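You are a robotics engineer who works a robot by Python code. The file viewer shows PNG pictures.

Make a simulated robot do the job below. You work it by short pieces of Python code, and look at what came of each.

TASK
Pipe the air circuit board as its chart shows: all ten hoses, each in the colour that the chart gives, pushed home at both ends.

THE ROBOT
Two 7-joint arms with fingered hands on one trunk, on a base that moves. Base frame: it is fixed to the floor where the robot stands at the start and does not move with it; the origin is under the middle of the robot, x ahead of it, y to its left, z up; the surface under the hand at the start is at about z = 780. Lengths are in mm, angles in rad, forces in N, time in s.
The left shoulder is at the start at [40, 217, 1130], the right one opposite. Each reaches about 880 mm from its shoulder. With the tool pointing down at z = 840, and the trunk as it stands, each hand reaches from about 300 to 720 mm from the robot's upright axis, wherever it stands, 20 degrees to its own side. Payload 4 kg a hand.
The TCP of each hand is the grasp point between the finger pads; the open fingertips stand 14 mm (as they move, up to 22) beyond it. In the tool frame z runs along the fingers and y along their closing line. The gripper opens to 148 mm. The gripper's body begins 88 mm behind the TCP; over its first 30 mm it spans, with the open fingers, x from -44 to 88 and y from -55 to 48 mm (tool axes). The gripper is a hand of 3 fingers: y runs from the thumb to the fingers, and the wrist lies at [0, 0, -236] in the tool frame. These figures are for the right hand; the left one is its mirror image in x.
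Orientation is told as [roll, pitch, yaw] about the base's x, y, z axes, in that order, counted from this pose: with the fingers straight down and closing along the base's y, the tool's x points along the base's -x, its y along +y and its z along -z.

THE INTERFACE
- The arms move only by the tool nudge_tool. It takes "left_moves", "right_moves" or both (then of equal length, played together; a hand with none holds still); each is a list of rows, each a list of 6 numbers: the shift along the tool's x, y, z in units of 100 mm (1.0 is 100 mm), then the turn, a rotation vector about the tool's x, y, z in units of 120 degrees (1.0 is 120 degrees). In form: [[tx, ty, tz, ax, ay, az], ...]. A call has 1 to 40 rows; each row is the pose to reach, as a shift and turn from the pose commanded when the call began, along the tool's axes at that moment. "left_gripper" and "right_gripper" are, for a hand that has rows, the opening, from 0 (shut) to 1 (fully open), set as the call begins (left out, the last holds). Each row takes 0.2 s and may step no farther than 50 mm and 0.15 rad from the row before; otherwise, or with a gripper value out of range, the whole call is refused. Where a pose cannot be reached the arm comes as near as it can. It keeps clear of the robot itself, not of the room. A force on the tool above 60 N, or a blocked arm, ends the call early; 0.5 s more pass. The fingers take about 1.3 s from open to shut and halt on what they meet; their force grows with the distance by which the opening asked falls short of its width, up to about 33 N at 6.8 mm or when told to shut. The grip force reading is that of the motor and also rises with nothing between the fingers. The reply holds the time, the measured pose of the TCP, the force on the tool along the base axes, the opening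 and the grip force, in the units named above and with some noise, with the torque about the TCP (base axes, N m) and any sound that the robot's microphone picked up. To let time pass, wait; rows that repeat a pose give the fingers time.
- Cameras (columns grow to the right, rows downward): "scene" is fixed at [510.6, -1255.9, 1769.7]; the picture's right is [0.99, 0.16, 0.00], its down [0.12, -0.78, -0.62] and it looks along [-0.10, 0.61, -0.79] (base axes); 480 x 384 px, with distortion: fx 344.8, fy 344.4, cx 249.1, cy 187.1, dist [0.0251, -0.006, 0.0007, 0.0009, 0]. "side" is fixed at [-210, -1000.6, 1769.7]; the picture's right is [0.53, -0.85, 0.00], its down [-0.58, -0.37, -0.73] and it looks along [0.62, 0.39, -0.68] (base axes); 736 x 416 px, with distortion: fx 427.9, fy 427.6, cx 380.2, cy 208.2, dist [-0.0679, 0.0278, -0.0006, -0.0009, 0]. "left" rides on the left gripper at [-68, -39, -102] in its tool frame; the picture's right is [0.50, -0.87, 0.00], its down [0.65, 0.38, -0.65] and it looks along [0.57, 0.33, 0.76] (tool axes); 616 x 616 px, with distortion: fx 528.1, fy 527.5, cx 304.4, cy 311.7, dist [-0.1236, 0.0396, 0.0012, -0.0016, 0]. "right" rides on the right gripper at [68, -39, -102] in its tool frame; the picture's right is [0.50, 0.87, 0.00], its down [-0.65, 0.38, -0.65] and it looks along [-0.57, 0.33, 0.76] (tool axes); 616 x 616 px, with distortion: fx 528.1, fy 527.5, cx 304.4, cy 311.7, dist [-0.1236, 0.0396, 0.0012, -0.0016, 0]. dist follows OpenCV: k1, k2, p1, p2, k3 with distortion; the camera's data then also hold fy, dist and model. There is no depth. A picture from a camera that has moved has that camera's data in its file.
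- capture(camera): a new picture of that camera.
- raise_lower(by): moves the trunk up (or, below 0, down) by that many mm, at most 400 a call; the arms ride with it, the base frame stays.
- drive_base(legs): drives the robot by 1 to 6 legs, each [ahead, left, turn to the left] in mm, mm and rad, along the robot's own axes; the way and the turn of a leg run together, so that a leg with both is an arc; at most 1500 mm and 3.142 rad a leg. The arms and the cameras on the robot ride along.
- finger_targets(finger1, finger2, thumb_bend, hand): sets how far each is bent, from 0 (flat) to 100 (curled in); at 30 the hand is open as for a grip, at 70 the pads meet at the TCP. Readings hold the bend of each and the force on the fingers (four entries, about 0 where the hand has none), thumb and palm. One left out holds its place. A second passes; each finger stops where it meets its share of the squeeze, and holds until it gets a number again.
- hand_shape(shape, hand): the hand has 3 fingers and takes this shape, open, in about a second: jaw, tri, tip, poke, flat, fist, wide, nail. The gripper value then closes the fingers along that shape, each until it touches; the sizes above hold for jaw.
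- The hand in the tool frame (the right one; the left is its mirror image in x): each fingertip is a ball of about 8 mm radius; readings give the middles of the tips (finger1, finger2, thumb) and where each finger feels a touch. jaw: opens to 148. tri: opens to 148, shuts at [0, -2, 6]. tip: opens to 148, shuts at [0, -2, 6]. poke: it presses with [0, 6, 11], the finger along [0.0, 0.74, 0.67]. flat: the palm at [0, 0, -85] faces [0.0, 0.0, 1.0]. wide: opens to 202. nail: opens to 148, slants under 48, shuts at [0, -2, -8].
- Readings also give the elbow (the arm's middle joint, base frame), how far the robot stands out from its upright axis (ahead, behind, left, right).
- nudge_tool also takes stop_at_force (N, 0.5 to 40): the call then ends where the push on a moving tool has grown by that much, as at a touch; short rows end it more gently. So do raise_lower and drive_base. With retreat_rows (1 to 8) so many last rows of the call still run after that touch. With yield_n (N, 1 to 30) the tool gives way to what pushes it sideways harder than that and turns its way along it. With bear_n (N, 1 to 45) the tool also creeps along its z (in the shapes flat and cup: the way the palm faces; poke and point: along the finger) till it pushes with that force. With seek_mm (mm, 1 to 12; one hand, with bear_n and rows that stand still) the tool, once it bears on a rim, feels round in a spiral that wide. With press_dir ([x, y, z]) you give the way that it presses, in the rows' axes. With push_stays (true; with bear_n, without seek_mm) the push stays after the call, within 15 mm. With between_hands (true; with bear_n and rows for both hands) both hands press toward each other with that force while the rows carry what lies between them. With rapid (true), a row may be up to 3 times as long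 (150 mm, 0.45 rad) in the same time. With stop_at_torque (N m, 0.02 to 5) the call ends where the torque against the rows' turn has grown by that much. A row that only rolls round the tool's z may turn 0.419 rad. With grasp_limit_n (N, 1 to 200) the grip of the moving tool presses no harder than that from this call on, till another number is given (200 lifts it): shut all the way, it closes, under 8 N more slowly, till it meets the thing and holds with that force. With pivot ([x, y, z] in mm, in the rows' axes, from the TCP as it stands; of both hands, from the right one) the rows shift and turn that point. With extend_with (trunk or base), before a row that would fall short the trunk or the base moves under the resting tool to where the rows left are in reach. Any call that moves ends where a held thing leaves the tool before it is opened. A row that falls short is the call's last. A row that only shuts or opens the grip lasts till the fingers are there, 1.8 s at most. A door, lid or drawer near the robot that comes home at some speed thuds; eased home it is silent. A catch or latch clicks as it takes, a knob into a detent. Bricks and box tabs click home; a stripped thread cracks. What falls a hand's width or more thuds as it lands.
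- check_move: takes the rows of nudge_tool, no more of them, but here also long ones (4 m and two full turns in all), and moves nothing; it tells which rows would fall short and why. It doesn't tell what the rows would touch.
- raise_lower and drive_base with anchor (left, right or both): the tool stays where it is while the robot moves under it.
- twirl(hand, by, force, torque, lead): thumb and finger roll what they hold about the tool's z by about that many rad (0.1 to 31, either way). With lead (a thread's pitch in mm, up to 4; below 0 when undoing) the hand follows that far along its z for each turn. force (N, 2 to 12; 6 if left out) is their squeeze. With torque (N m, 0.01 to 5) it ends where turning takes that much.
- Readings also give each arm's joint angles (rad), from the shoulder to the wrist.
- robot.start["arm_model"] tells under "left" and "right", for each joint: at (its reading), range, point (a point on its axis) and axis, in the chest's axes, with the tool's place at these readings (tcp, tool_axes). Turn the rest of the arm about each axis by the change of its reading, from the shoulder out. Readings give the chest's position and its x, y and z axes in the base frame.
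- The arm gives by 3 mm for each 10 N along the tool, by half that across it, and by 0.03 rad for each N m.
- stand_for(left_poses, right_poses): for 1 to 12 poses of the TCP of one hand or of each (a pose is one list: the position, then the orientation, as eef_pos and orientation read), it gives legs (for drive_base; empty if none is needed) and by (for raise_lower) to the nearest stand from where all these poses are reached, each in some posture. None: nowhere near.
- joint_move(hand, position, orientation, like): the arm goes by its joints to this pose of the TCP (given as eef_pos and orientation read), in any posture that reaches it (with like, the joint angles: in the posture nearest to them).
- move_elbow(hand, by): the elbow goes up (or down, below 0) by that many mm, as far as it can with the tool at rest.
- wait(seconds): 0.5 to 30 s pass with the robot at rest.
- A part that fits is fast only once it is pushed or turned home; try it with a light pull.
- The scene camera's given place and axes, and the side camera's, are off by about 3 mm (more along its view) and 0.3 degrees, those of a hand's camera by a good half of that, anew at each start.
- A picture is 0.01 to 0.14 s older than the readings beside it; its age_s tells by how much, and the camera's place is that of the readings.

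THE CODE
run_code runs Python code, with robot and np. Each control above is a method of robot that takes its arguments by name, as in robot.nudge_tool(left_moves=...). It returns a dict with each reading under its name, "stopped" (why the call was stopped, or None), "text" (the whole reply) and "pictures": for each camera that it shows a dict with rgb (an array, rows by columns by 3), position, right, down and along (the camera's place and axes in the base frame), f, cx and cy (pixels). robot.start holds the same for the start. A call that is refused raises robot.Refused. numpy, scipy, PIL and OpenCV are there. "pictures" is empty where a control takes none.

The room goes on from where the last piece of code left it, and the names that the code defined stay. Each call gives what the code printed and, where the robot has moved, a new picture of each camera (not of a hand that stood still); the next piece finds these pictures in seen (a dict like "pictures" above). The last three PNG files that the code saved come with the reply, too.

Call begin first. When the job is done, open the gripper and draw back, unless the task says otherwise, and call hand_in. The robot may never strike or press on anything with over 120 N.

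Request:
begin()

```text
The code runs in /workdir/runs/start0.
t: 0.0
left_eef_pos: [449.3, -53.6, 1158.4]
left_orientation: [0.003, 0.0, -0.002]
left_ft_force: [-0.1, -0.9, 0.7]
left_torque: [0.03, -0.02, 0.0]
left_gripper_width: 147.9
left_gripper_force: 0.2
left_shape: jaw
left_bend: [30.0, 30.0, 30.0]
left_finger forces: [0.0, 0.1, 0.0, 0.0, 0.0, 0.0]
left_fingertips: [[-70.5, 41.2, 6.1], [70.4, 41.7, 6.6], [0.2, -81.8, 6.0]]
left_joint angles: [2.142, 0.04, -1.55, 1.283, -1.806, 2.197, -1.045]
left_elbow: [347.1, 202.7, 1328.7]
right_eef_pos: [398.2, -454.4, 1244.1]
right_orientation: [0.0, 0.001, -0.003]
right_ft_force: [-0.5, -0.5, 0.7]
right_torque: [0.0, 0.0, 0.03]
right_gripper_width: 147.9
right_gripper_force: 0.1
right_shape: jaw
right_bend: [30.0, 30.0, 30.0]
right_finger forces: [0.0, 0.0, 0.0, 0.0, 0.0, 0.0]
right_fingertips: [[70.9, 41.4, 5.7], [-70.7, 41.6, 6.1], [-0.4, -82.2, 6.9]]
right_joint angles: [-0.201, 2.452, 0.293, 1.293, -1.51, 2.203, 0.834]
right_elbow: [123.6, -441.2, 1405.8]
trunk travel left (down, up): [-300.0, 206.0]
robot x, y, heading: [-1.0, -1.7, -0.001]
stands out: [544.0, 276.0, 276.0, 545.0]
chest position: [4.4, -2.2, 1129.4]
chest axes: [[1.0, 0.0, -0.0039], [0.0, 1.0, 0.0019], [0.0039, -0.0019, 1.0]]
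at 0 s; pictures: scene, right, left, side
```

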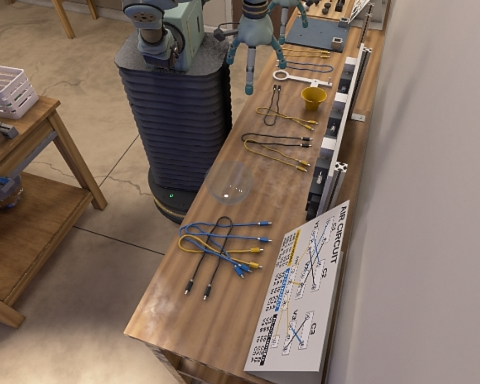

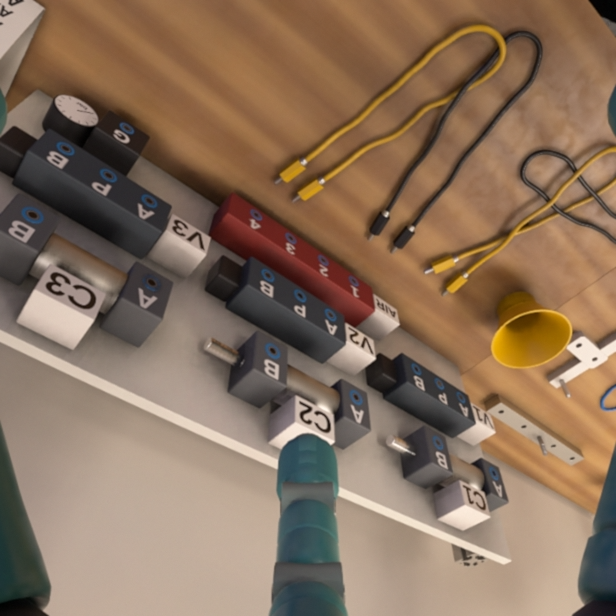

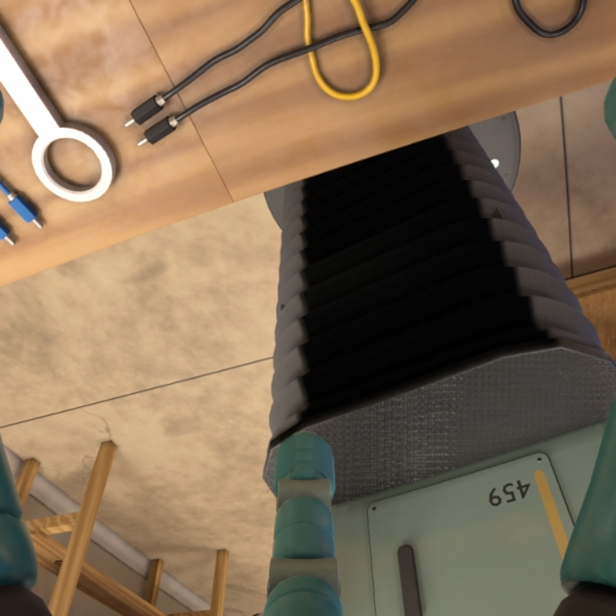

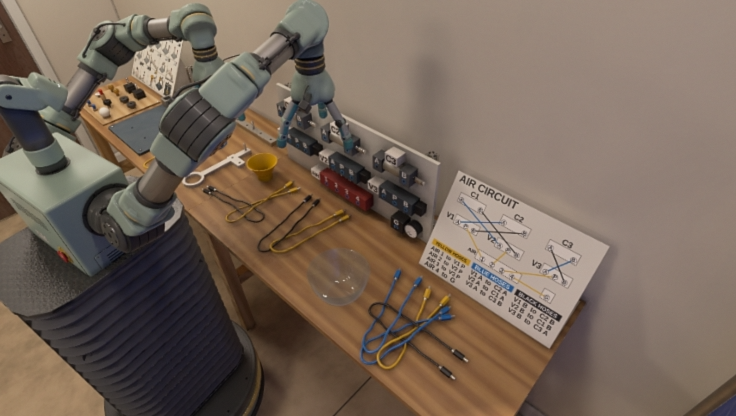

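```python
import cv2, json
from PIL import Image
print(robot.start.keys())
for k,v in robot.start['pictures'].items():
    print(k, {a:(b if a!='rgb' else b.shape) for a,b in v.items()})
print(json.dumps(robot.start['arm_model'], default=str))
def save(img,name,s=1,crop=None):
    if crop is not None:
        x0,y0,x1,y1=crop; img=img[y0:y1,x0:x1]
    if s!=1: img=cv2.resize(img,None,fx=s,fy=s,interpolation=cv2.INTER_CUBIC)
    Image.fromarray(img).save(name)
P=robot.start['pictures']
save(P['side']['rgb'],'a.png',4,(400,150,640,370))
save(P['side']['rgb'],'b.png',3,(150,60,500,400))
save(P['scene']['rgb'],'c.png',3,(100,0,400,384))
```

```text
dict_keys(['stopped', 'text', 't', 'left_eef_pos', 'left_orientation', 'left_ft_force', 'left_torque', 'left_gripper_width', 'left_gripper_force', 'left_shape', 'left_bend', 'left_finger forces', 'left_fingertips', 'left_joint angles', 'left_elbow', 'right_eef_pos', 'right_orientation', 'right_ft_force', 'right_torque', 'right_gripper_width', 'right_gripper_force', 'right_shape', 'right_bend', 'right_finger forces', 'right_fingertips', 'right_joint angles', 'right_elbow', 'trunk travel left (down, up)', 'robot x, y, heading', 'stands out', 'chest position', 'chest axes', 'pictures', 'arm_model'])
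scene {'position': array([  510.6, -1255.9,  1769.7]), 'right': array([0.9878, 0.1555, 0.    ]), 'down': array([ 0.1225, -0.7782, -0.6159]), 'along': array([-0.0958,  0.6085, -0.7878]), 'f': 344.8, 'cx': 249.1, 'cy': 187.1, 'fy': 344.4, 'dist': array([ 0.0251, -0.006 ,  0.0007,  0.0009,  0.    ]), 'model': 'radial', 'age_s': 0.093, 'rgb': (384, 480, 3)}
right {'position': array([ 333. , -493.4, 1345.9]), 'right': array([-4.979e-01,  8.672e-01,  6.000e-04]), 'down': array([0.6566, 0.3765, 0.6536]), 'along': array([ 0.5665,  0.3259, -0.7568]), 'f': 528.1, 'cx': 304.4, 'cy': 311.7, 'fy': 527.5, 'dist': array([-0.1236,  0.0396,  0.0012, -0.0016,  0.    ]), 'model': 'radial', 'age_s': 0.084, 'rgb': (616, 616, 3)}
left {'position': array([ 516.3,  -94.1, 1260.9]), 'right': array([-5.005e-01, -8.657e-01, -7.000e-04]), 'down': array([-0.6544,  0.3778,  0.6549]), 'along': array([-0.5667,  0.3283, -0.7557]), 'f': 528.1, 'cx': 304.4, 'cy': 311.7, 'fy': 527.5, 'dist': array([-0.1236,  0.0396,  0.0012, -0.0016,  0.    ]), 'model': 'radial', 'age_s': 0.101, 'rgb': (616, 616, 3)}
side {'position': array([ -210. , -1000.6,  1769.7]), 'right': array([ 0.5336, -0.8458,  0.    ]), 'down': array([-0.579 , -0.3653, -0.7289]), 'along': array([ 0.6165,  0.3889, -0.6846]), 'f': 427.9, 'cx': 380.2, 'cy': 208.2, 'fy': 427.6, 'dist': array([-0.0679,  0.0278, -0.0006, -0.0009,  0.    ]), 'model': 'radial', 'age_s': 0.078, 'rgb': (416, 736, 3)}
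{"left": {"at": [2.14134, 0.04084, -1.55003, 1.28212, -1.80729, 2.19789, -1.0458], "range": [[-1.15192, 2.96706], [-0.40143, 2.56563], [-2.56563, 2.56563], [0.03491, 2.51327], [-2.86234, 2.86234], [-2.86234, 2.86234], [-3.00197, 3.00197]], "point": [[35.6, 148.5, 0.7], [35.6, 218.7, 0.6], [127.6, 223.3, 60.0], [342.7, 204.0, 200.0], [389.9, 129.7, 232.6], [439.1, -49.0, 269.3], [439.5, -49.1, 214.3]], "axis": [[0.0, -1.0, 0.0019], [-0.5433, 0.0016, 0.8395], [-0.8388, -0.0418, -0.5428], [0.5439, -0.0224, -0.8389], [-0.2608, 0.9456, -0.1943], [0.4306, 0.7507, 0.501], [-0.0069, 0.0028, 1.0]], "slides": [false, false, false, false, false, false, false], "tcp": [440.8, -49.6, 33.6], "tool_axes": [[-1.0, 0.0, -0.0069], [0.0001, 1.0, -0.0028], [0.0069, -0.0028, -1.0]]}, "right": {"at": [-0.20019, 2.45236, 0.29322, 1.29311, -1.51041, 2.2033, 0.83444], "range": [[-1.15192, 2.96706], [-0.40143, 2.56563], [-2.56563, 2.56563], [0.03491, 2.51327], [-2.86234, 2.86234], [-2.86234, 2.86234], [-3.00197, 3.00197]], "point": [[35.6, -144.3, 1.2], [35.6, -214.4, 1.4], [52.1, -283.9, 84.4], [119.9, -439.4, 278.1], [203.2, -456.0, 317.9], [388.1, -448.4, 355.9], [388.6, -448.5, 300.9]], "axis": [[0.0, -1.0, 0.0019], [-0.9808, 0.0004, 0.1951], [0.1505, -0.6345, 0.7581], [-0.1647, 0.7401, 0.6521], [0.9787, 0.0405, 0.2012], [0.5868, 0.6391, -0.4972], [0.0083, -0.0029, -1.0]], "slides": [false, false, false, false, false, false, false], "tcp": [390.1, -449.1, 120.2], "tool_axes": [[-1.0, 0.0016, -0.0083], [0.0017, 1.0, -0.0029], [0.0083, -0.0029, -1.0]]}}
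at 0 s; pictures: a.png, b.png, c.png
```

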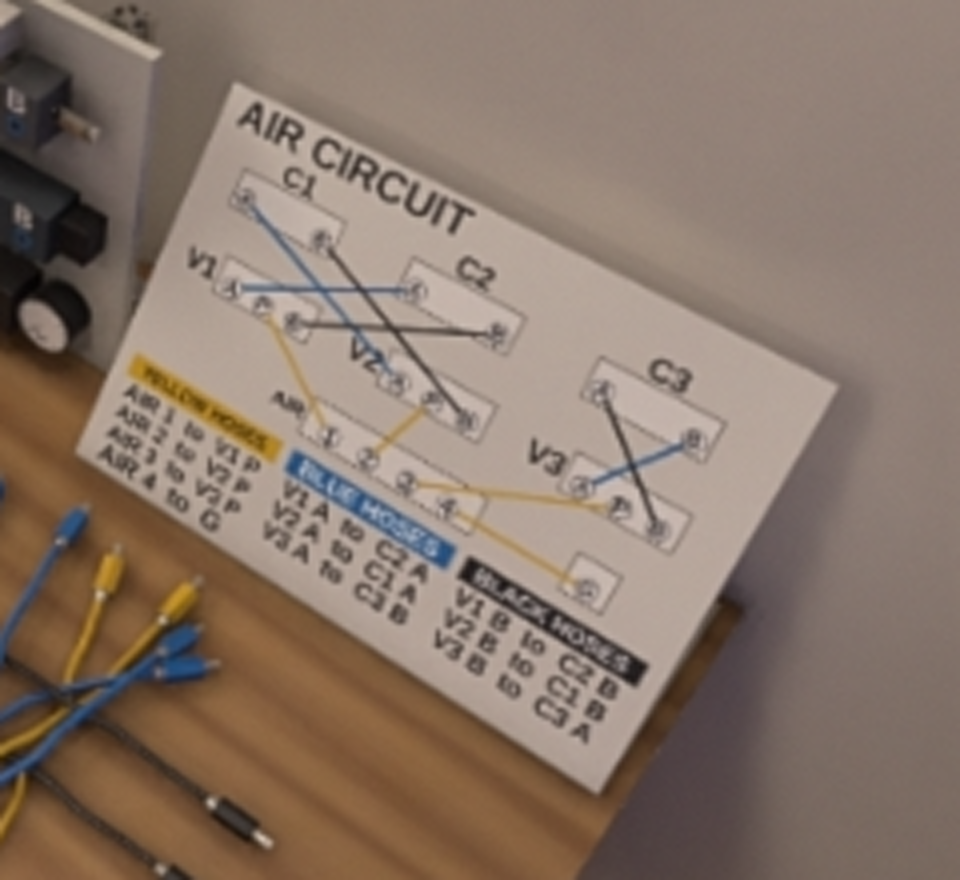

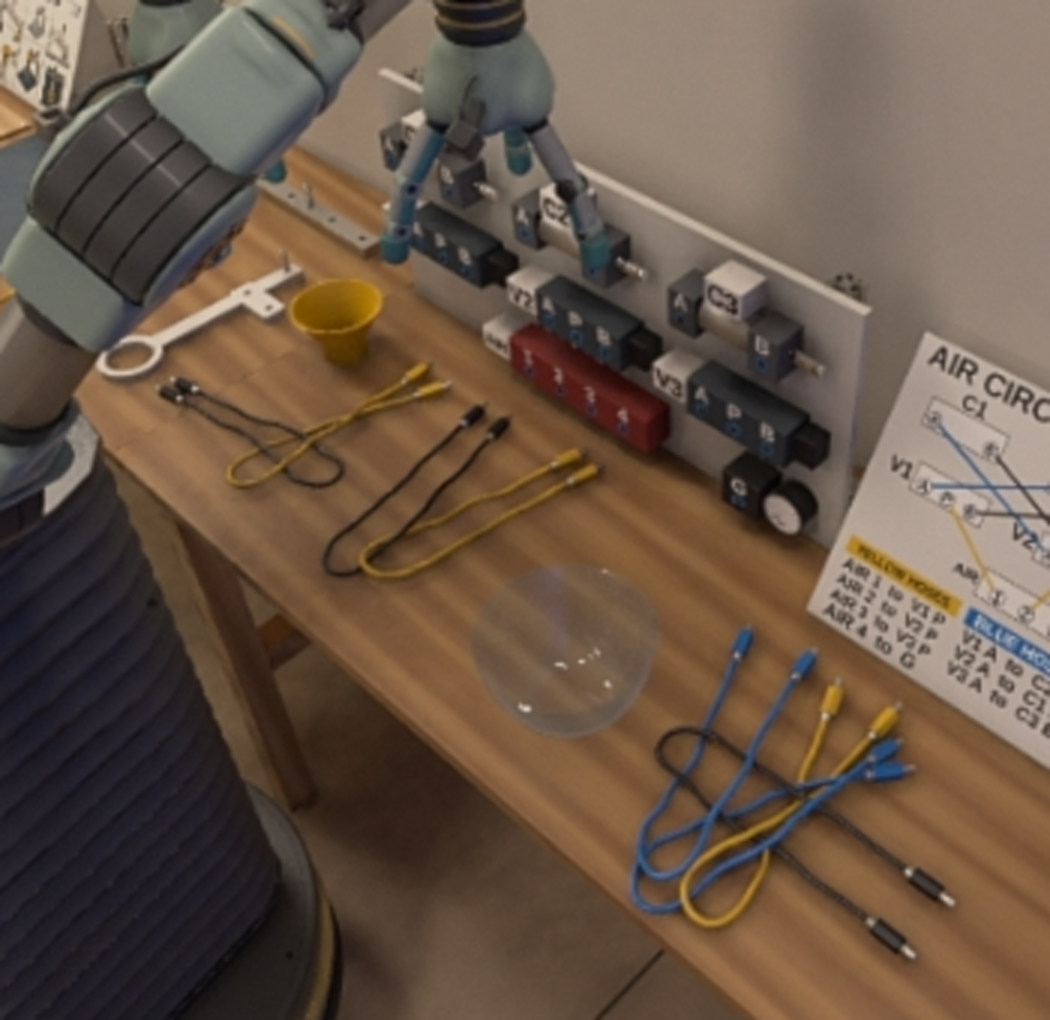

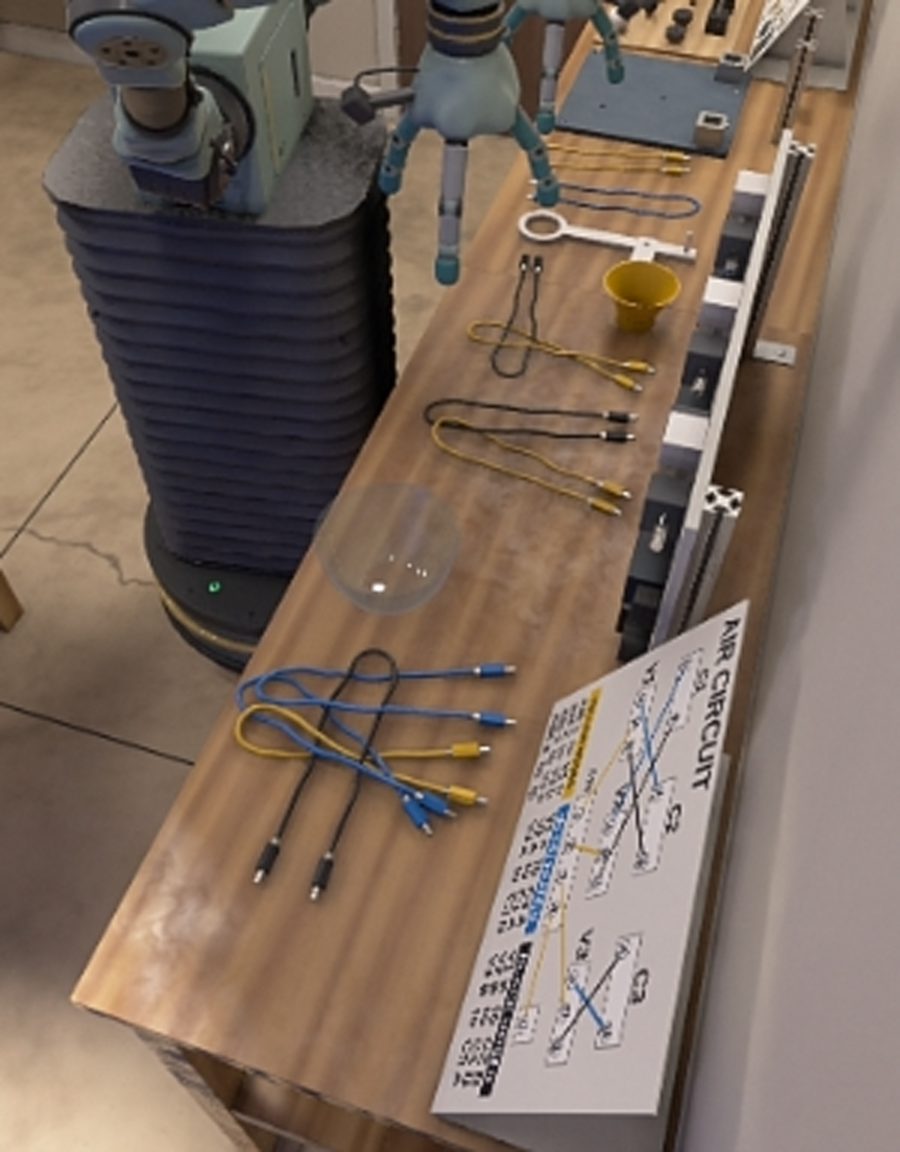

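```python
from scipy.spatial.transform import Rotation as Rot
np.set_printoptions(precision=3,suppress=True,linewidth=150)
R0=np.diag([-1.,1,-1])
def o2R(o): return Rot.from_euler('xyz',o).as_matrix()@R0
def R2o(R): return Rot.from_matrix(R@R0).as_euler('xyz')
def unit(v): v=np.array(v,float); return v/np.linalg.norm(v)
def camK(c): return np.array([[c['f'],0,c['cx']],[0,c.get('fy',c['f']),c['cy']],[0,0,1.]])
def camR(c): return np.array([c['right'],c['down'],c['along']],float).T
def ray(c,uv):
    p=cv2.undistortPointsIter(np.array(uv,float).reshape(-1,1,2),camK(c),np.array(c['dist'],float),None,None,(3,50,1e-9)).reshape(2)
    return np.array(c['position'],float), unit(camR(c)@np.array([p[0],p[1],1]))
def proj(c,X):
    X=np.array(X,float).reshape(-1,3)
    Xc=(X-np.array(c['position']))@camR(c)
    uv,_=cv2.projectPoints(Xc,np.zeros(3),np.zeros(3),camK(c),np.array(c['dist'],float))
    return uv.reshape(-1,2).squeeze()
def onz(c,uv,z):
    o,d=ray(c,uv); return o+d*(z-o[2])/d[2]
def onplane(c,uv,p0,n):
    o,d=ray(c,uv); return o+d*np.dot(p0-o,n)/np.dot(d,n)
def tri(*obs):
    A=np.zeros((3,3));b=np.zeros(3);rs=[]
    for c,uv in obs:
        o,d=ray(c,uv);M=np.eye(3)-np.outer(d,d);A+=M;b+=M@o;rs.append((o,M))
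    X=np.linalg.solve(A,b)
    return X,[round(float(np.linalg.norm(M@(X-o))),2) for o,M in rs]
S,Sd,Rr,L=P['scene'],P['side'],P['right'],P['left']
def sb(u,v): return (150+(u+.5)/3-.5,60+(v+.5)/3-.5)
def sc(u,v): return (100+(u+.5)/3-.5,(v+.5)/3-.5)
for n,a,b in [('AIR4',(254,219),(622,432)),('AIR1',(351,286),(530,372)),('V3B',(64,148),(765,447)),('V3A',(147,201),(700,407)),('C3B',(32,214),(760,363)),('C3A',(149,283),(680,317)),('G',(127,128),(738,500)),('V2A',(333,316),(547,318)),('C2A',(357,397),(523,232)),('ytip',(276,180),(589,455))]:
    print(n,tri((Rr,a),(Sd,sb(*b))))
print('tbl corner',onz(S,sc(75,998),780), onz(S,sc(430,275),780), onz(L,(232,201),780),onz(L,(610,85),780),onz(L,(0,285),780))
print('plug',tri((Sd,sb(922,886)),(S,sc(321,873))))
print('funnel',onz(Sd,sb(345,345),780),'bowl',onz(Sd,sb(565,690),780))
```

```text
AIR4 (array([ 630.974, -384.315,  816.473]), [4.55, 4.55])
AIR1 (array([ 665.451, -228.838,  806.892]), [3.33, 3.33])
V3B (array([ 588.101, -581.589,  925.099]), [1.24, 1.24])
V3A (array([ 599.693, -500.727,  929.522]), [1.22, 1.22])
C3B (array([ 590.963, -569.842, 1022.137]), [0.79, 0.79])
C3A (array([ 605.034, -474.082, 1026.636]), [0.83, 0.83])
G (array([ 594.966, -549.694,  828.254]), [0.64, 0.64])
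V2A (array([ 636.998, -283.035,  925.956]), [0.54, 0.54])
C2A (array([ 635.217, -263.227, 1029.995]), [0.37, 0.37])
ytip (array([ 565.436, -388.786,  836.199]), [4.98, 4.98])
tbl corner [  133.119 -1041.02    780.   ] [274.17   62.915 780.   ] [323.15  103.758 780.   ] [ 254.351 -267.186  780.   ] [374.769 408.859 780.   ]
plug (array([ 328.307, -889.927,  781.368]), [4.03, 4.03])
funnel [606.405  20.394 780.   ] bowl [ 334.212 -516.86   780.   ]
at 0 s; pictures: none, as the robot has not moved
```

```python
ST=dict(robot.start)
def upd(r):
    for k,v in r.items():
        if k!='pictures': ST[k]=v
    return r
def pose(h): return np.array(ST[h+'_eef_pos'],float), o2R(ST[h+'_orientation'])
def rd(h='right',r=None):
    s=ST
    print(f"t={s['t']} {h} p={s[h+'_eef_pos']} o={s[h+'_orientation']} F={s[h+'_ft_force']} T={s[h+'_torque']} w={s[h+'_gripper_width']} gf={s[h+'_gripper_force']} ff={s[h+'_finger forces']} stop={s.get('stopped')}")
def grip(h,g,n=1,**kw):
    return upd(robot.nudge_tool(**{h+'_moves':[[0]*6]*n,h+'_gripper':g},**kw))
r=grip('right',0.5)
print(r['text'])
for sh in ['jaw','tri','tip','nail']:
    upd(robot.hand_shape(shape=sh,hand='right'))
    for g in [0.3,0.2,0.1,0.0]:
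        r=grip('right',g,3)
        print(sh,g,r['right_gripper_width'],r['right_bend'],r['right_fingertips'])
    save(r['pictures']['right']['rgb'] if 'right' in r['pictures'] else robot.capture(camera='right')['pictures']['right']['rgb'],f'{sh}.png')
```

```text
t: 3.0
left_eef_pos: [449.5, -52.6, 1159.5]
left_orientation: [0.003, 0.002, -0.002]
left_ft_force: [0.1, 0.6, -0.7]
left_mean force: [0.05, 0.17, 0.08]
left_torque: [-0.01, 0.03, -0.01]
left_gripper_width: 147.9
left_gripper_force: 0.1
left_shape: jaw
left_bend: [30.0, 30.0, 30.0]
left_finger forces: [0.0, 0.1, 0.0, 0.0, 0.1, 0.0]
left_fingertips: [[-70.5, 41.2, 6.1], [70.4, 41.7, 6.6], [0.2, -81.8, 6.0]]
left_joint angles: [2.142, 0.042, -1.552, 1.281, -1.806, 2.199, -1.047]
left_elbow: [347.0, 201.5, 1327.7]
right_eef_pos: [398.1, -452.3, 1245.4]
right_orientation: [0.002, 0.001, -0.003]
right_ft_force: [0.0, -0.5, -0.5]
right_mean force: [0.04, 0.03, 0.0]
right_torque: [0.0, -0.01, 0.01]
right_gripper_width: 73.4
right_gripper_force: 0.1
right_shape: jaw
right_bend: [50.0, 50.0, 50.0]
right_finger forces: [0.0, 0.1, 0.0, 0.0, 0.1, 0.0]
right_fingertips: [[39.0, 22.7, 5.5], [-39.1, 23.1, 5.3], [-0.4, -44.4, 5.8]]
right_joint angles: [-0.194, 2.456, 0.291, 1.295, -1.51, 2.21, 0.833]
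right_elbow: [125.0, -437.7, 1406.9]
right joints allow a turn about the tool's z of: [2.094, -3.84]
trunk travel left (down, up): [-300.0, 206.0]
robot x, y, heading: [-1.0, -1.7, -0.001]
stands out: [544.0, 276.0, 276.0, 531.0]
chest position: [4.2, -2.2, 1129.4]
chest axes: [[1.0, 0.0, -0.0037], [0.0, 1.0, 0.0018], [0.0037, -0.0018, 1.0]]
jaw 0.3 45.2 [59.0, 58.0, 58.0] [[24.4, 15.5, 4.7], [-26.1, 15.1, 6.9], [0.3, -29.3, 6.3]]
jaw 0.2 28.5 [62.0, 62.0, 63.0] [[19.2, 10.7, 5.9], [-19.0, 11.0, 5.4], [0.4, -21.4, 6.2]]
jaw 0.1 16.1 [67.0, 67.0, 65.0] [[13.3, 7.3, 4.8], [-13.2, 6.9, 5.9], [-0.7, -14.8, 5.5]]
jaw 0.0 0.0 [71.0, 71.0, 70.0] [[4.4, 3.0, 5.5], [-5.7, 2.6, 4.5], [0.3, -4.5, 5.3]]
tri 0.3 42.4 [58.0, 58.0, 58.0] [[25.0, 15.6, 6.1], [-25.3, 14.4, 6.0], [0.0, -30.6, 6.0]]
tri 0.2 30.7 [62.0, 62.0, 62.0] [[19.9, 11.2, 6.5], [-20.1, 10.6, 5.5], [-0.2, -23.5, 5.9]]
tri 0.1 13.1 [66.0, 66.0, 66.0] [[12.8, 6.4, 6.9], [-13.1, 7.8, 6.5], [0.2, -14.0, 5.4]]
tri 0.0 0.0 [71.0, 71.0, 70.0] [[5.4, 4.9, 6.3], [-5.3, 3.6, 5.5], [-0.5, -3.7, 4.8]]
tip 0.3 44.8 [58.0, 58.0, 58.0] [[26.2, 14.8, 5.5], [-25.7, 14.3, 5.5], [0.6, -30.0, 6.2]]
tip 0.2 29.2 [62.0, 62.0, 62.0] [[20.2, 10.7, 6.4], [-19.5, 10.8, 5.9], [-0.4, -21.3, 6.6]]
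tip 0.1 15.1 [67.0, 67.0, 66.0] [[12.2, 6.7, 4.8], [-12.4, 6.7, 4.4], [0.8, -15.1, 4.9]]
tip 0.0 0.0 [71.0, 71.0, 70.0] [[4.0, 3.0, 6.7], [-4.7, 2.4, 4.9], [-0.2, -4.4, 4.8]]
nail 0.3 46.7 [63.0, 62.0, 50.0] [[25.8, 15.5, -8.5], [-26.5, 15.2, -8.4], [-0.4, -30.2, -7.8]]
nail 0.2 28.5 [67.0, 67.0, 55.0] [[18.9, 10.9, -8.7], [-19.1, 10.9, -8.0], [0.9, -22.7, -7.8]]
nail 0.1 14.4 [72.0, 71.0, 59.0] [[13.4, 7.1, -8.3], [-12.6, 8.1, -9.2], [0.3, -14.1, -8.4]]
nail 0.0 0.0 [75.0, 75.0, 83.0] [[5.0, 3.7, -9.2], [-5.9, 4.6, -9.4], [-0.5, -4.7, -8.6]]
at 34 s; pictures: scene, right, side, tri.png, tip.png, nail.png
```

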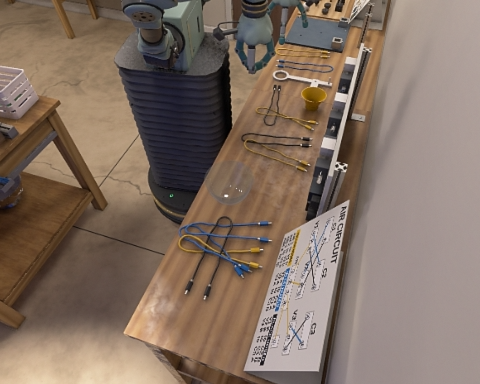

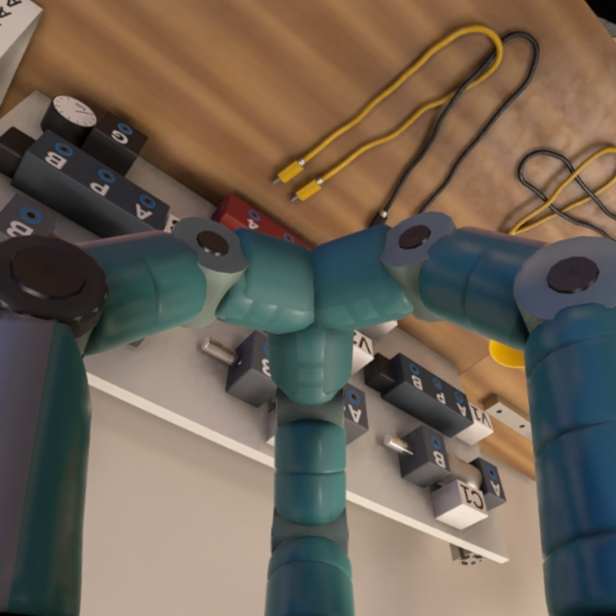

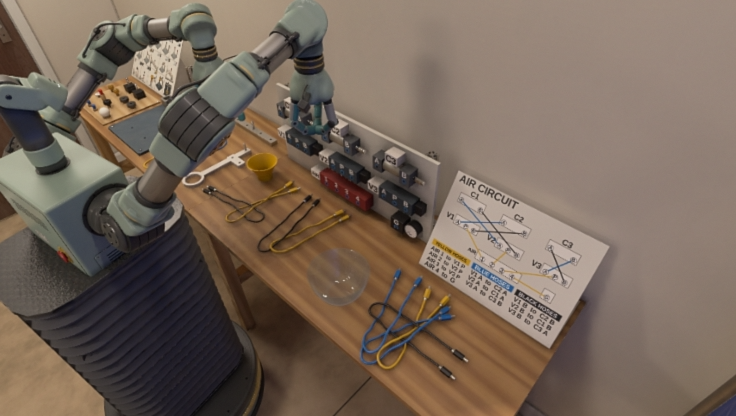

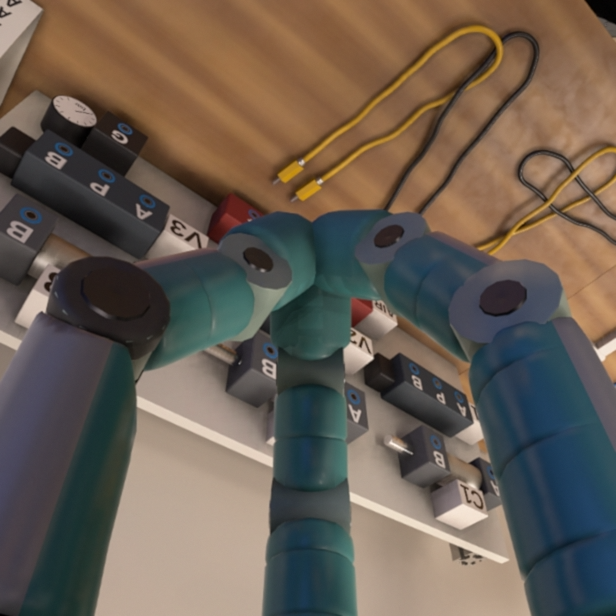

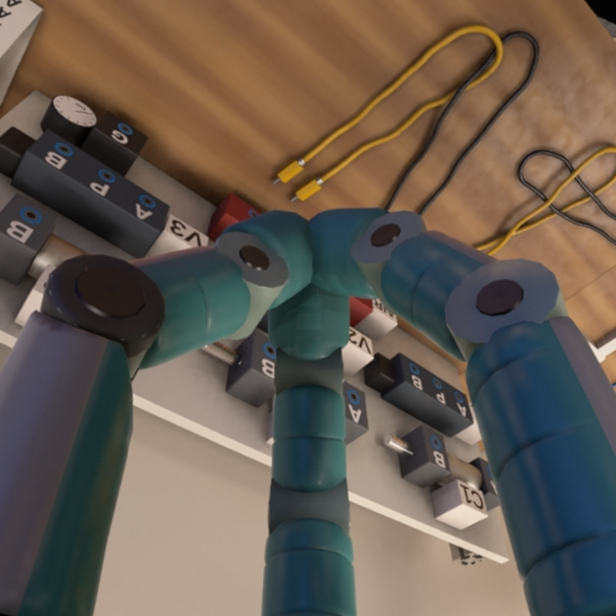

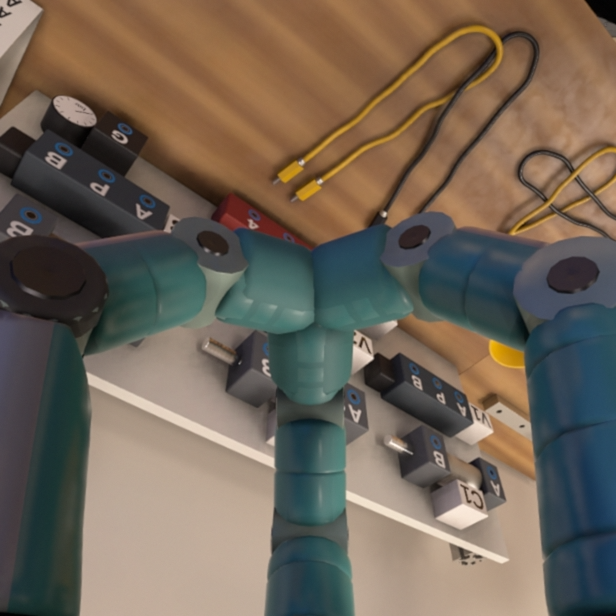

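```python
ANG=2*np.pi/3
def rows_to(p0,Ra,wps,step=30,astep=0.1):
    rows=[];pp,Rp=p0,Ra
    for p,R in wps:
        p=np.array(p,float)
        rv=Rot.from_matrix(Rp.T@R).as_rotvec()
        n=max(1,int(np.ceil(max(np.linalg.norm(p-pp)/step,np.linalg.norm(rv)/astep))))
        for i in range(1,n+1):
            pi=pp+(p-pp)*i/n; Ri=Rp@Rot.from_rotvec(rv*i/n).as_matrix()
            rows.append(list(Ra.T@(pi-p0)/100)+list(Rot.from_matrix(Ra.T@Ri).as_rotvec()/ANG))
        pp,Rp=p,R
    return [[float(x) for x in r] for r in rows]
def mv(h,p=None,R=None,g=None,step=30,astep=0.1,hold=0,wps=None,**kw):
    p0,Ra=pose(h)
    if wps is None: wps=[(p0 if p is None else p, Ra if R is None else R)]
    rows=rows_to(p0,Ra,wps,step,astep)
    rows+= [rows[-1]]*hold
    assert len(rows)<=40,len(rows)
    a={h+'_moves':rows}
    if g is not None: a[h+'_gripper']=g
    r=upd(robot.nudge_tool(**a,**kw))
    p1,R1=pose(h)
    e=np.linalg.norm(p1-wps[-1][0]); ea=np.linalg.norm(Rot.from_matrix(R1.T@wps[-1][1]).as_rotvec())
    if r['stopped'] or e>4 or ea>0.03: print('MV',h,'stopped:',r['stopped'],'err',round(e,1),round(ea,3),'at',p1)
    return r
def chk(h,wps,**kw):
    p0,Ra=pose(h)
    rows=rows_to(p0,Ra,wps,45,0.14)
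    r=robot.check_move(**{h+'_moves':rows})
    return r['text']
def cap(c): return robot.capture(camera=c)['pictures'][c]
upd(robot.hand_shape(shape='jaw',hand='right'))
print(chk('right',[([430,-330,1000],o2R([0,0,0]))]))
print(chk('left',[([449,-20,1158],o2R([0,0,1.5]))]))
print(chk('left',[([449,-20,1158],o2R([0,0,-1.5]))]))
```

```text
every row is in reach
right fingertips at the last pose, as now bent (base frame): [[362.0, -291.0, 993.0], [499.0, -290.0, 993.0], [430.0, -411.0, 993.0]]
every row is in reach
left fingertips at the last pose, as now bent (base frame): [[412.0, 54.0, 1151.0], [402.0, -88.0, 1152.0], [529.0, -26.0, 1152.0]]
every row is in reach
left fingertips at the last pose, as now bent (base frame): [[494.0, -88.0, 1152.0], [483.0, 54.0, 1152.0], [366.0, -26.0, 1152.0]]
at 35 s; pictures: scene, right, side
```

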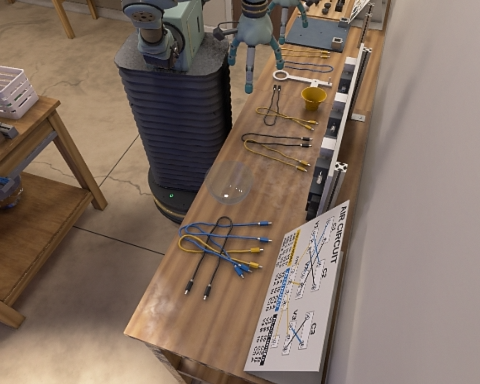

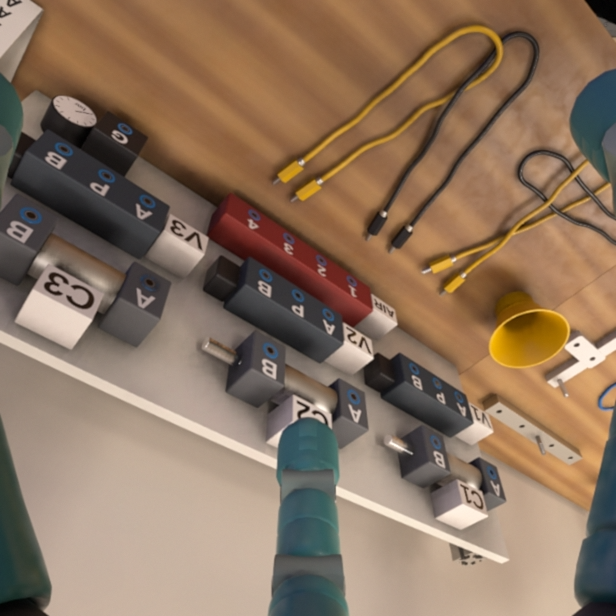

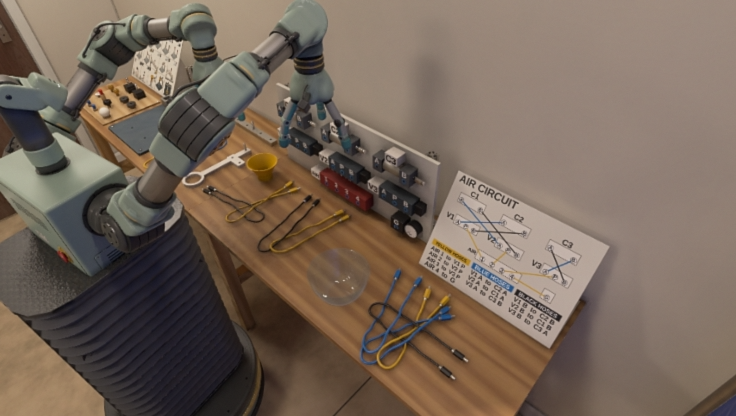

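```python
V={}
mv('left',[449,60,1158])
mv('right',[450,-330,1100],o2R([0,0,-0.687]))
V['a']=cap('right')
mv('right',[490,-330,900],o2R([0,0,-0.687]))
V['b']=cap('right')
save(V['a']['rgb'],'a.png',1.5)
save(V['b']['rgb'],'b.png',1.5)
rd()
```

```text
t=40.9 right p=[491.2, -331.1, 899.8] o=[-0.001, -0.002, -0.686] F=[0.8, -0.9, 0.6] T=[-0.01, 0.01, 0.01] w=147.6 gf=0.0 ff=[0.0, 0.0, 0.0, 0.0, 0.0, 0.0] stop=None
at 41 s; pictures: scene, right, left, side, a.png, b.png
```

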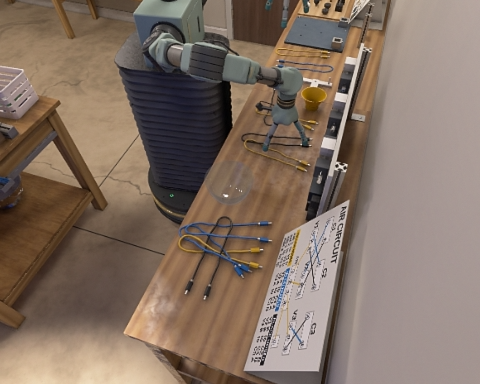

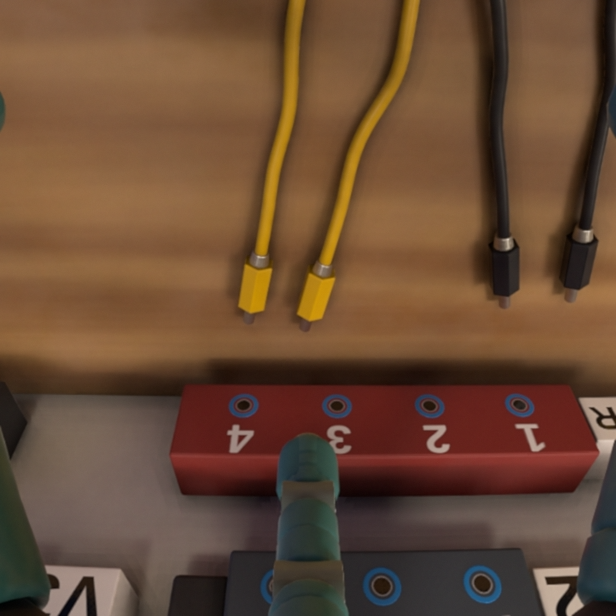

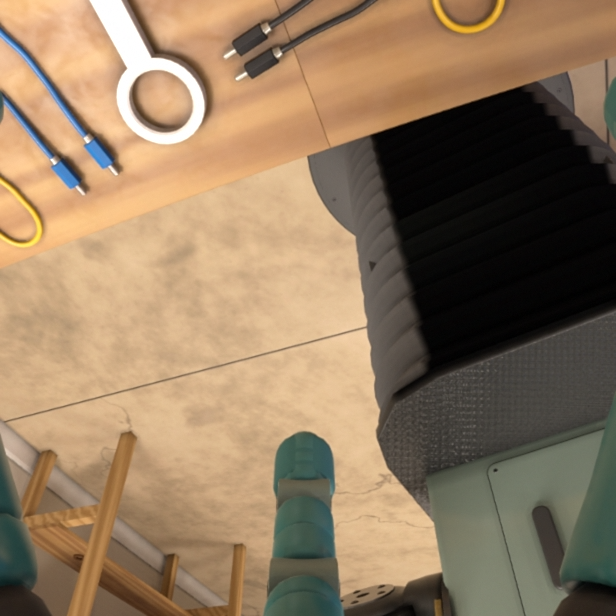

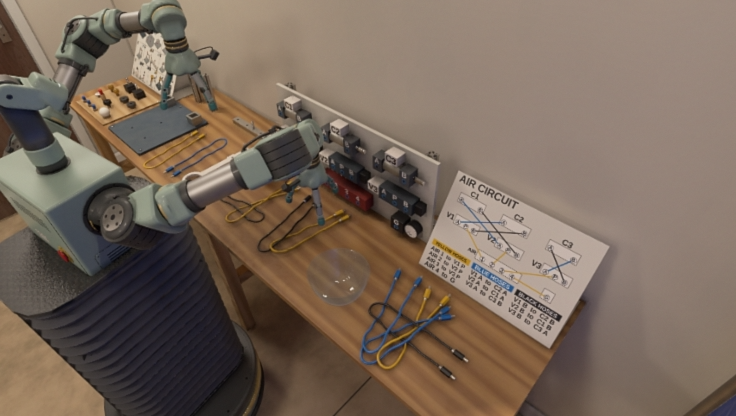

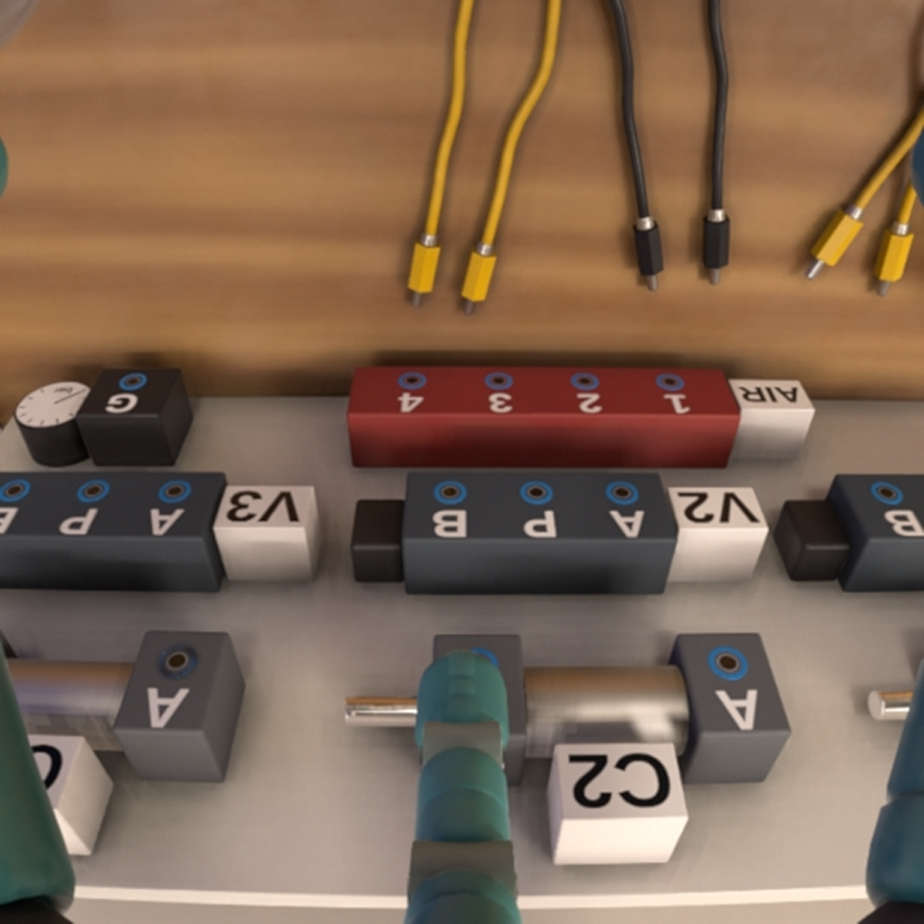

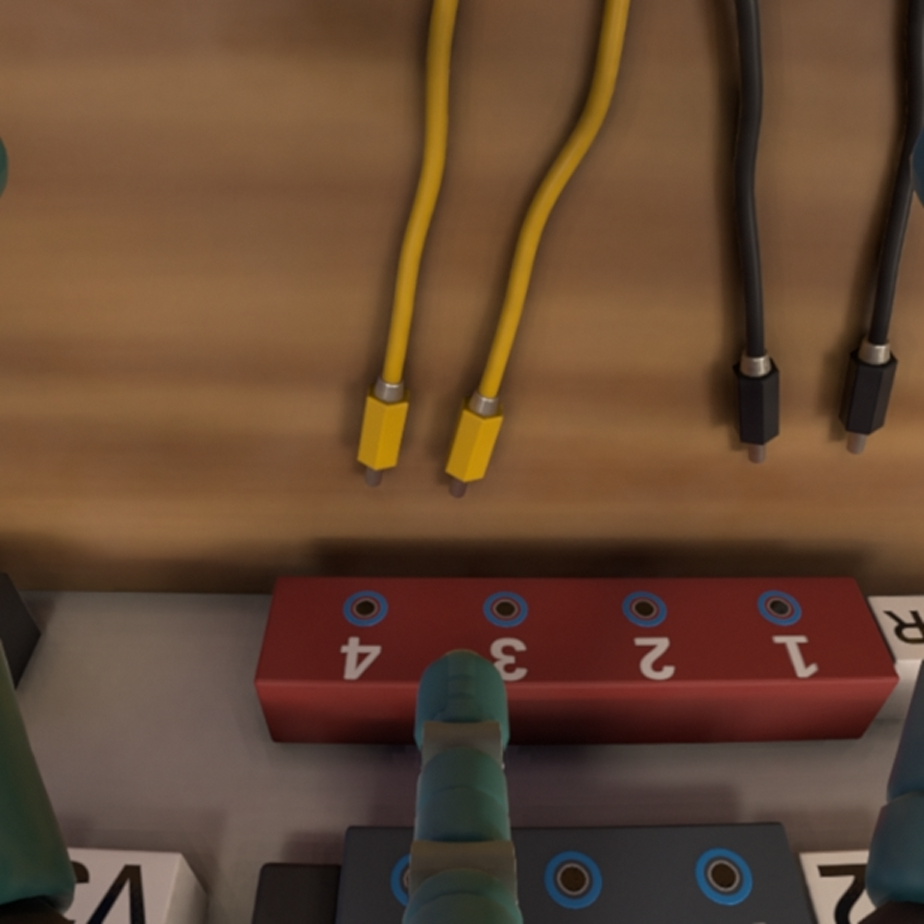

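```python
def zoom(c,name,cx,cy,half=60,s=7,grid=10,marks=None):
    img=c['rgb'];H,W=img.shape[:2]
    x0=int(max(0,min(W-2*half,cx-half)));y0=int(max(0,min(H-2*half,cy-half)))
    im=cv2.resize(img[y0:y0+2*half,x0:x0+2*half],None,fx=s,fy=s,interpolation=cv2.INTER_CUBIC).copy()
    f=lambda u,o:int(round((u-o+.5)*s-.5))
    for u in range((x0//grid+1)*grid,x0+2*half,grid):
        cv2.line(im,(f(u,x0),0),(f(u,x0),8),(255,255,255),1)
        if u%(2*grid)==0: cv2.putText(im,str(u),(f(u,x0)-14,22),0,0.45,(255,255,255),1)
    for v in range((y0//grid+1)*grid,y0+2*half,grid):
        cv2.line(im,(0,f(v,y0)),(8,f(v,y0)),(255,255,255),1)
        if v%(2*grid)==0: cv2.putText(im,str(v),(10,f(v,y0)+5),0,0.45,(255,255,255),1)
    if marks is not None:
        for m in np.array(marks).reshape(-1,2): cv2.drawMarker(im,(f(m[0],x0),f(m[1],y0)),(0,255,0),cv2.MARKER_CROSS,9,1)
    Image.fromarray(im).save(name)
    print(name,'origin',x0,y0,'scale',s)
zoom(V['b'],'a.png',290,330,90,5)
def h15(u,v): return ((u+.5)/1.5-.5,(v+.5)/1.5-.5)
for n,a,b in [('AIR4',(412,380),(366,608)),('AIR3',(498,380),(505,608)),('AIR2',(584,381),(644,608)),('AIR1',(669,382),(780,607)),('V2P',(536,491),(573,878)),('V2A',(622,491),(723,876)),('tipY1',(417,302),(372,483)),('tipY2',(469,310),(457,494)),('tipK1',(654,287),(758,460)),('tipK2',(715,281),(855,450))]:
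    print(n,tri((V['a'],h15(*a)),(V['b'],h15(*b))))
```

```text
a.png origin 200 240 scale 5
AIR4 (array([ 625.105, -386.198,  824.399]), [0.43, 0.43])
AIR3 (array([ 633.76 , -337.609,  823.55 ]), [0.61, 0.61])
AIR2 (array([ 643.096, -288.388,  822.658]), [0.59, 0.59])
AIR1 (array([ 651.577, -238.753,  822.604]), [0.39, 0.39])
V2P (array([ 636.518, -322.901,  917.877]), [0.64, 0.64])
V2A (array([ 643.116, -281.605,  918.328]), [0.93, 0.93])
tipY1 (array([ 589.093, -377.373,  799.451]), [0.62, 0.62])
tipY2 (array([ 599.732, -349.179,  798.393]), [0.8, 0.8])
tipK1 (array([ 605.234, -242.004,  792.478]), [1.19, 1.19])
tipK2 (array([ 607.988, -205.886,  790.117]), [1.26, 1.26])
at 41 s; pictures: a.png
```

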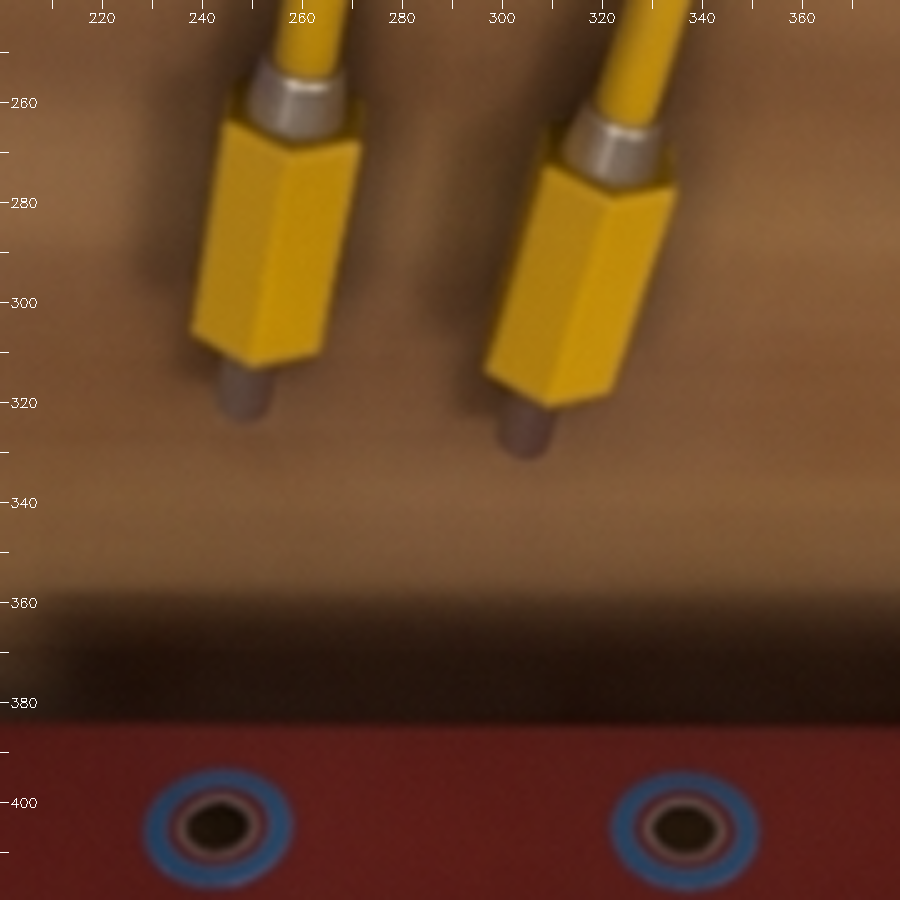

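```python
A0=-0.178
N=np.array([np.cos(A0),np.sin(A0),0]);T=np.array([-np.sin(A0),np.cos(A0),0]);Z=np.array([0,0,1.])
def B(u,s,z): return u*N+s*T+z*Z
def toB(p): p=np.array(p); return np.array([p@N,p@T,p[...,2]]).T
def Rtilt(th,yaw=0.,roll=0.):
    # plug points along heading A0+yaw (horizontal); hand leans back by th from vertical, thumb on top/front
    a=A0+yaw; n=np.array([np.cos(a),np.sin(a),0])
    z=n*np.sin(th)-Z*np.cos(th); y=-n*np.cos(th)-Z*np.sin(th); x=np.cross(y,z)
    return Rot.from_rotvec(n*roll).as_matrix()@np.array([x,y,z]).T
def shot(h,n=1):
    r=upd(robot.capture(camera=h)); c=dict(r['pictures'][h])
    c['hand']=h; c['tp'],c['tR']=pose(h)
    return c
r=robot.capture(camera='right'); print([k for k in r.keys()][:8], r['pictures']['right']['position'])
D=np.deg2rad
print(chk('right',[(B(520,-230,1000),o2R([0,0,-0.687])),(B(520,-230,1000),Rtilt(0,0)),(B(540,-230,1000),Rtilt(D(60),0))]))
for u,s,z in [(560,-230,790),(660,-230,823),(660,-450,823),(660,-450,1020),(660,50,1020),(660,50,918),(480,-230,790)]:
    print(u,s,z,robot.stand_for(right_poses=[list(B(u,s,z))+list(R2o(Rtilt(D(60))))])['text'][:200])
```

```text
['stopped', 'text', 'taken', 'pictures'] [ 413.2 -319.  1002.4]
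right hand would fall short: row 26 (row 26: joint 4, 5 at its end (1 is at the shoulder); short by 3.0 mm and 0.175 rad; the last pose is in reach with the trunk moved by -100.0 mm; with extend_with the robot looks for a place from which the rows are in reach)
right fingertips at the last pose, as now bent (base frame): [[462.0, -389.0, 962.0], [487.0, -249.0, 963.0], [535.0, -330.0, 1069.0]]
560 -230 790 legs: []
by: 0.0
660 -230 823 legs: []
by: 0.0
660 -450 823 legs: []
by: 0.0
660 -450 1020 legs: []
by: 0.0
660 50 1020 legs: []
by: 100.0
660 50 918 legs: []
by: 0.0
480 -230 790 legs: []
by: 0.0
at 41 s; pictures: scene, side
```

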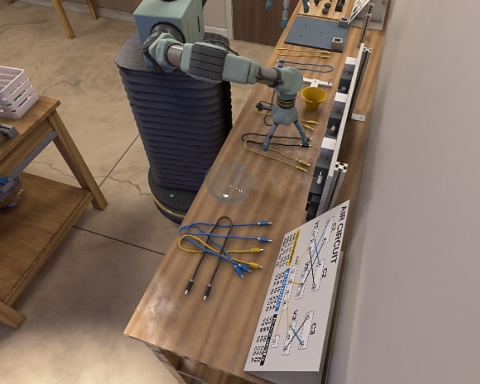

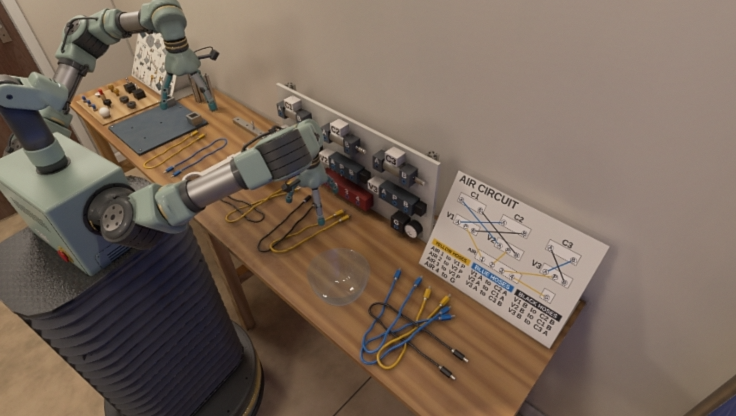

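```python
for px,z in [((61,101),780),((0,148),780),((103,208),0),((0,325),0),((40,95),780)]:
    print(px,z,toB(onz(S,px,z)))
def ortho(c,u0,u1,s0,s1,z=784,res=1.0):
    # picture: up = toward board, right = -s
    us=np.arange(u1,u0,-res); ss=np.arange(s1,s0,-res)
    U,Sx=np.meshgrid(us,ss,indexing='ij')
    X=U[...,None]*N+Sx[...,None]*T+z*Z
    Xc=(X-np.array(c['position']))@camR(c)
    x=Xc[...,0]/Xc[...,2];y=Xc[...,1]/Xc[...,2];r2=x*x+y*y
    k1,k2,p1,p2,k3=c['dist'];f=1+k1*r2+k2*r2**2
    xd=x*f+2*p1*x*y+p2*(r2+2*x*x);yd=y*f+p1*(r2+2*y*y)+2*p2*x*y
    mx=(c['f']*xd+c['cx']).astype(np.float32);my=(c['fy']*yd+c['cy']).astype(np.float32)
    bad=(Xc[...,2]<=0)|(r2>1.6);mx[bad]=-10
    return cv2.remap(c['rgb'],mx,my,cv2.INTER_CUBIC)
def omap(c,name,u0,u1,s0,s1,z=784,res=1.0,grid=100,marks=None):
    im=ortho(c,u0,u1,s0,s1,z,res).copy()
    for u in range(int(np.ceil(u0/grid)*grid),int(u1),grid):
        y=int(round((u1-u)/res)); cv2.line(im,(0,y),(10,y),(255,255,255),1); cv2.putText(im,str(u),(12,y+4),0,0.4,(255,255,255),1)
        for s in range(int(np.ceil(s0/grid)*grid),int(s1),grid):
            cv2.drawMarker(im,(int(round((s1-s)/res)),y),(255,255,255),cv2.MARKER_CROSS,5,1)
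    for s in range(int(np.ceil(s0/grid)*grid),int(s1),grid):
        x=int(round((s1-s)/res)); cv2.line(im,(x,0),(x,10),(255,255,255),1); cv2.putText(im,str(s),(x-14,22),0,0.4,(255,255,255),1)
    if marks is not None:
        for m in marks: cv2.drawMarker(im,(int(round((s1-m[1])/res)),int(round((u1-m[0])/res))),(0,255,0),cv2.MARKER_TILTED_CROSS,7,1)
    if name: Image.fromarray(im).save(name)
    return im
a=omap(P['side'],None,230,900,-1100,800,res=1.5); b=omap(seen['side'],None,230,900,-1100,800,res=1.5); c=omap(P['scene'],None,230,900,-1100,800,res=1.5)
Image.fromarray(np.vstack([b,c])).save('a.png')
```

```text
(61, 101) 780 [-488.805 -227.077  780.   ]
(0, 148) 780 [-525.067 -551.664  780.   ]
(103, 208) 0 [-530.885 -290.744    0.   ]
(0, 325) 0 [ -604.012 -1052.633     0.   ]
(40, 95) 780 [-605.499 -222.699  780.   ]
at 41 s; pictures: a.png
```

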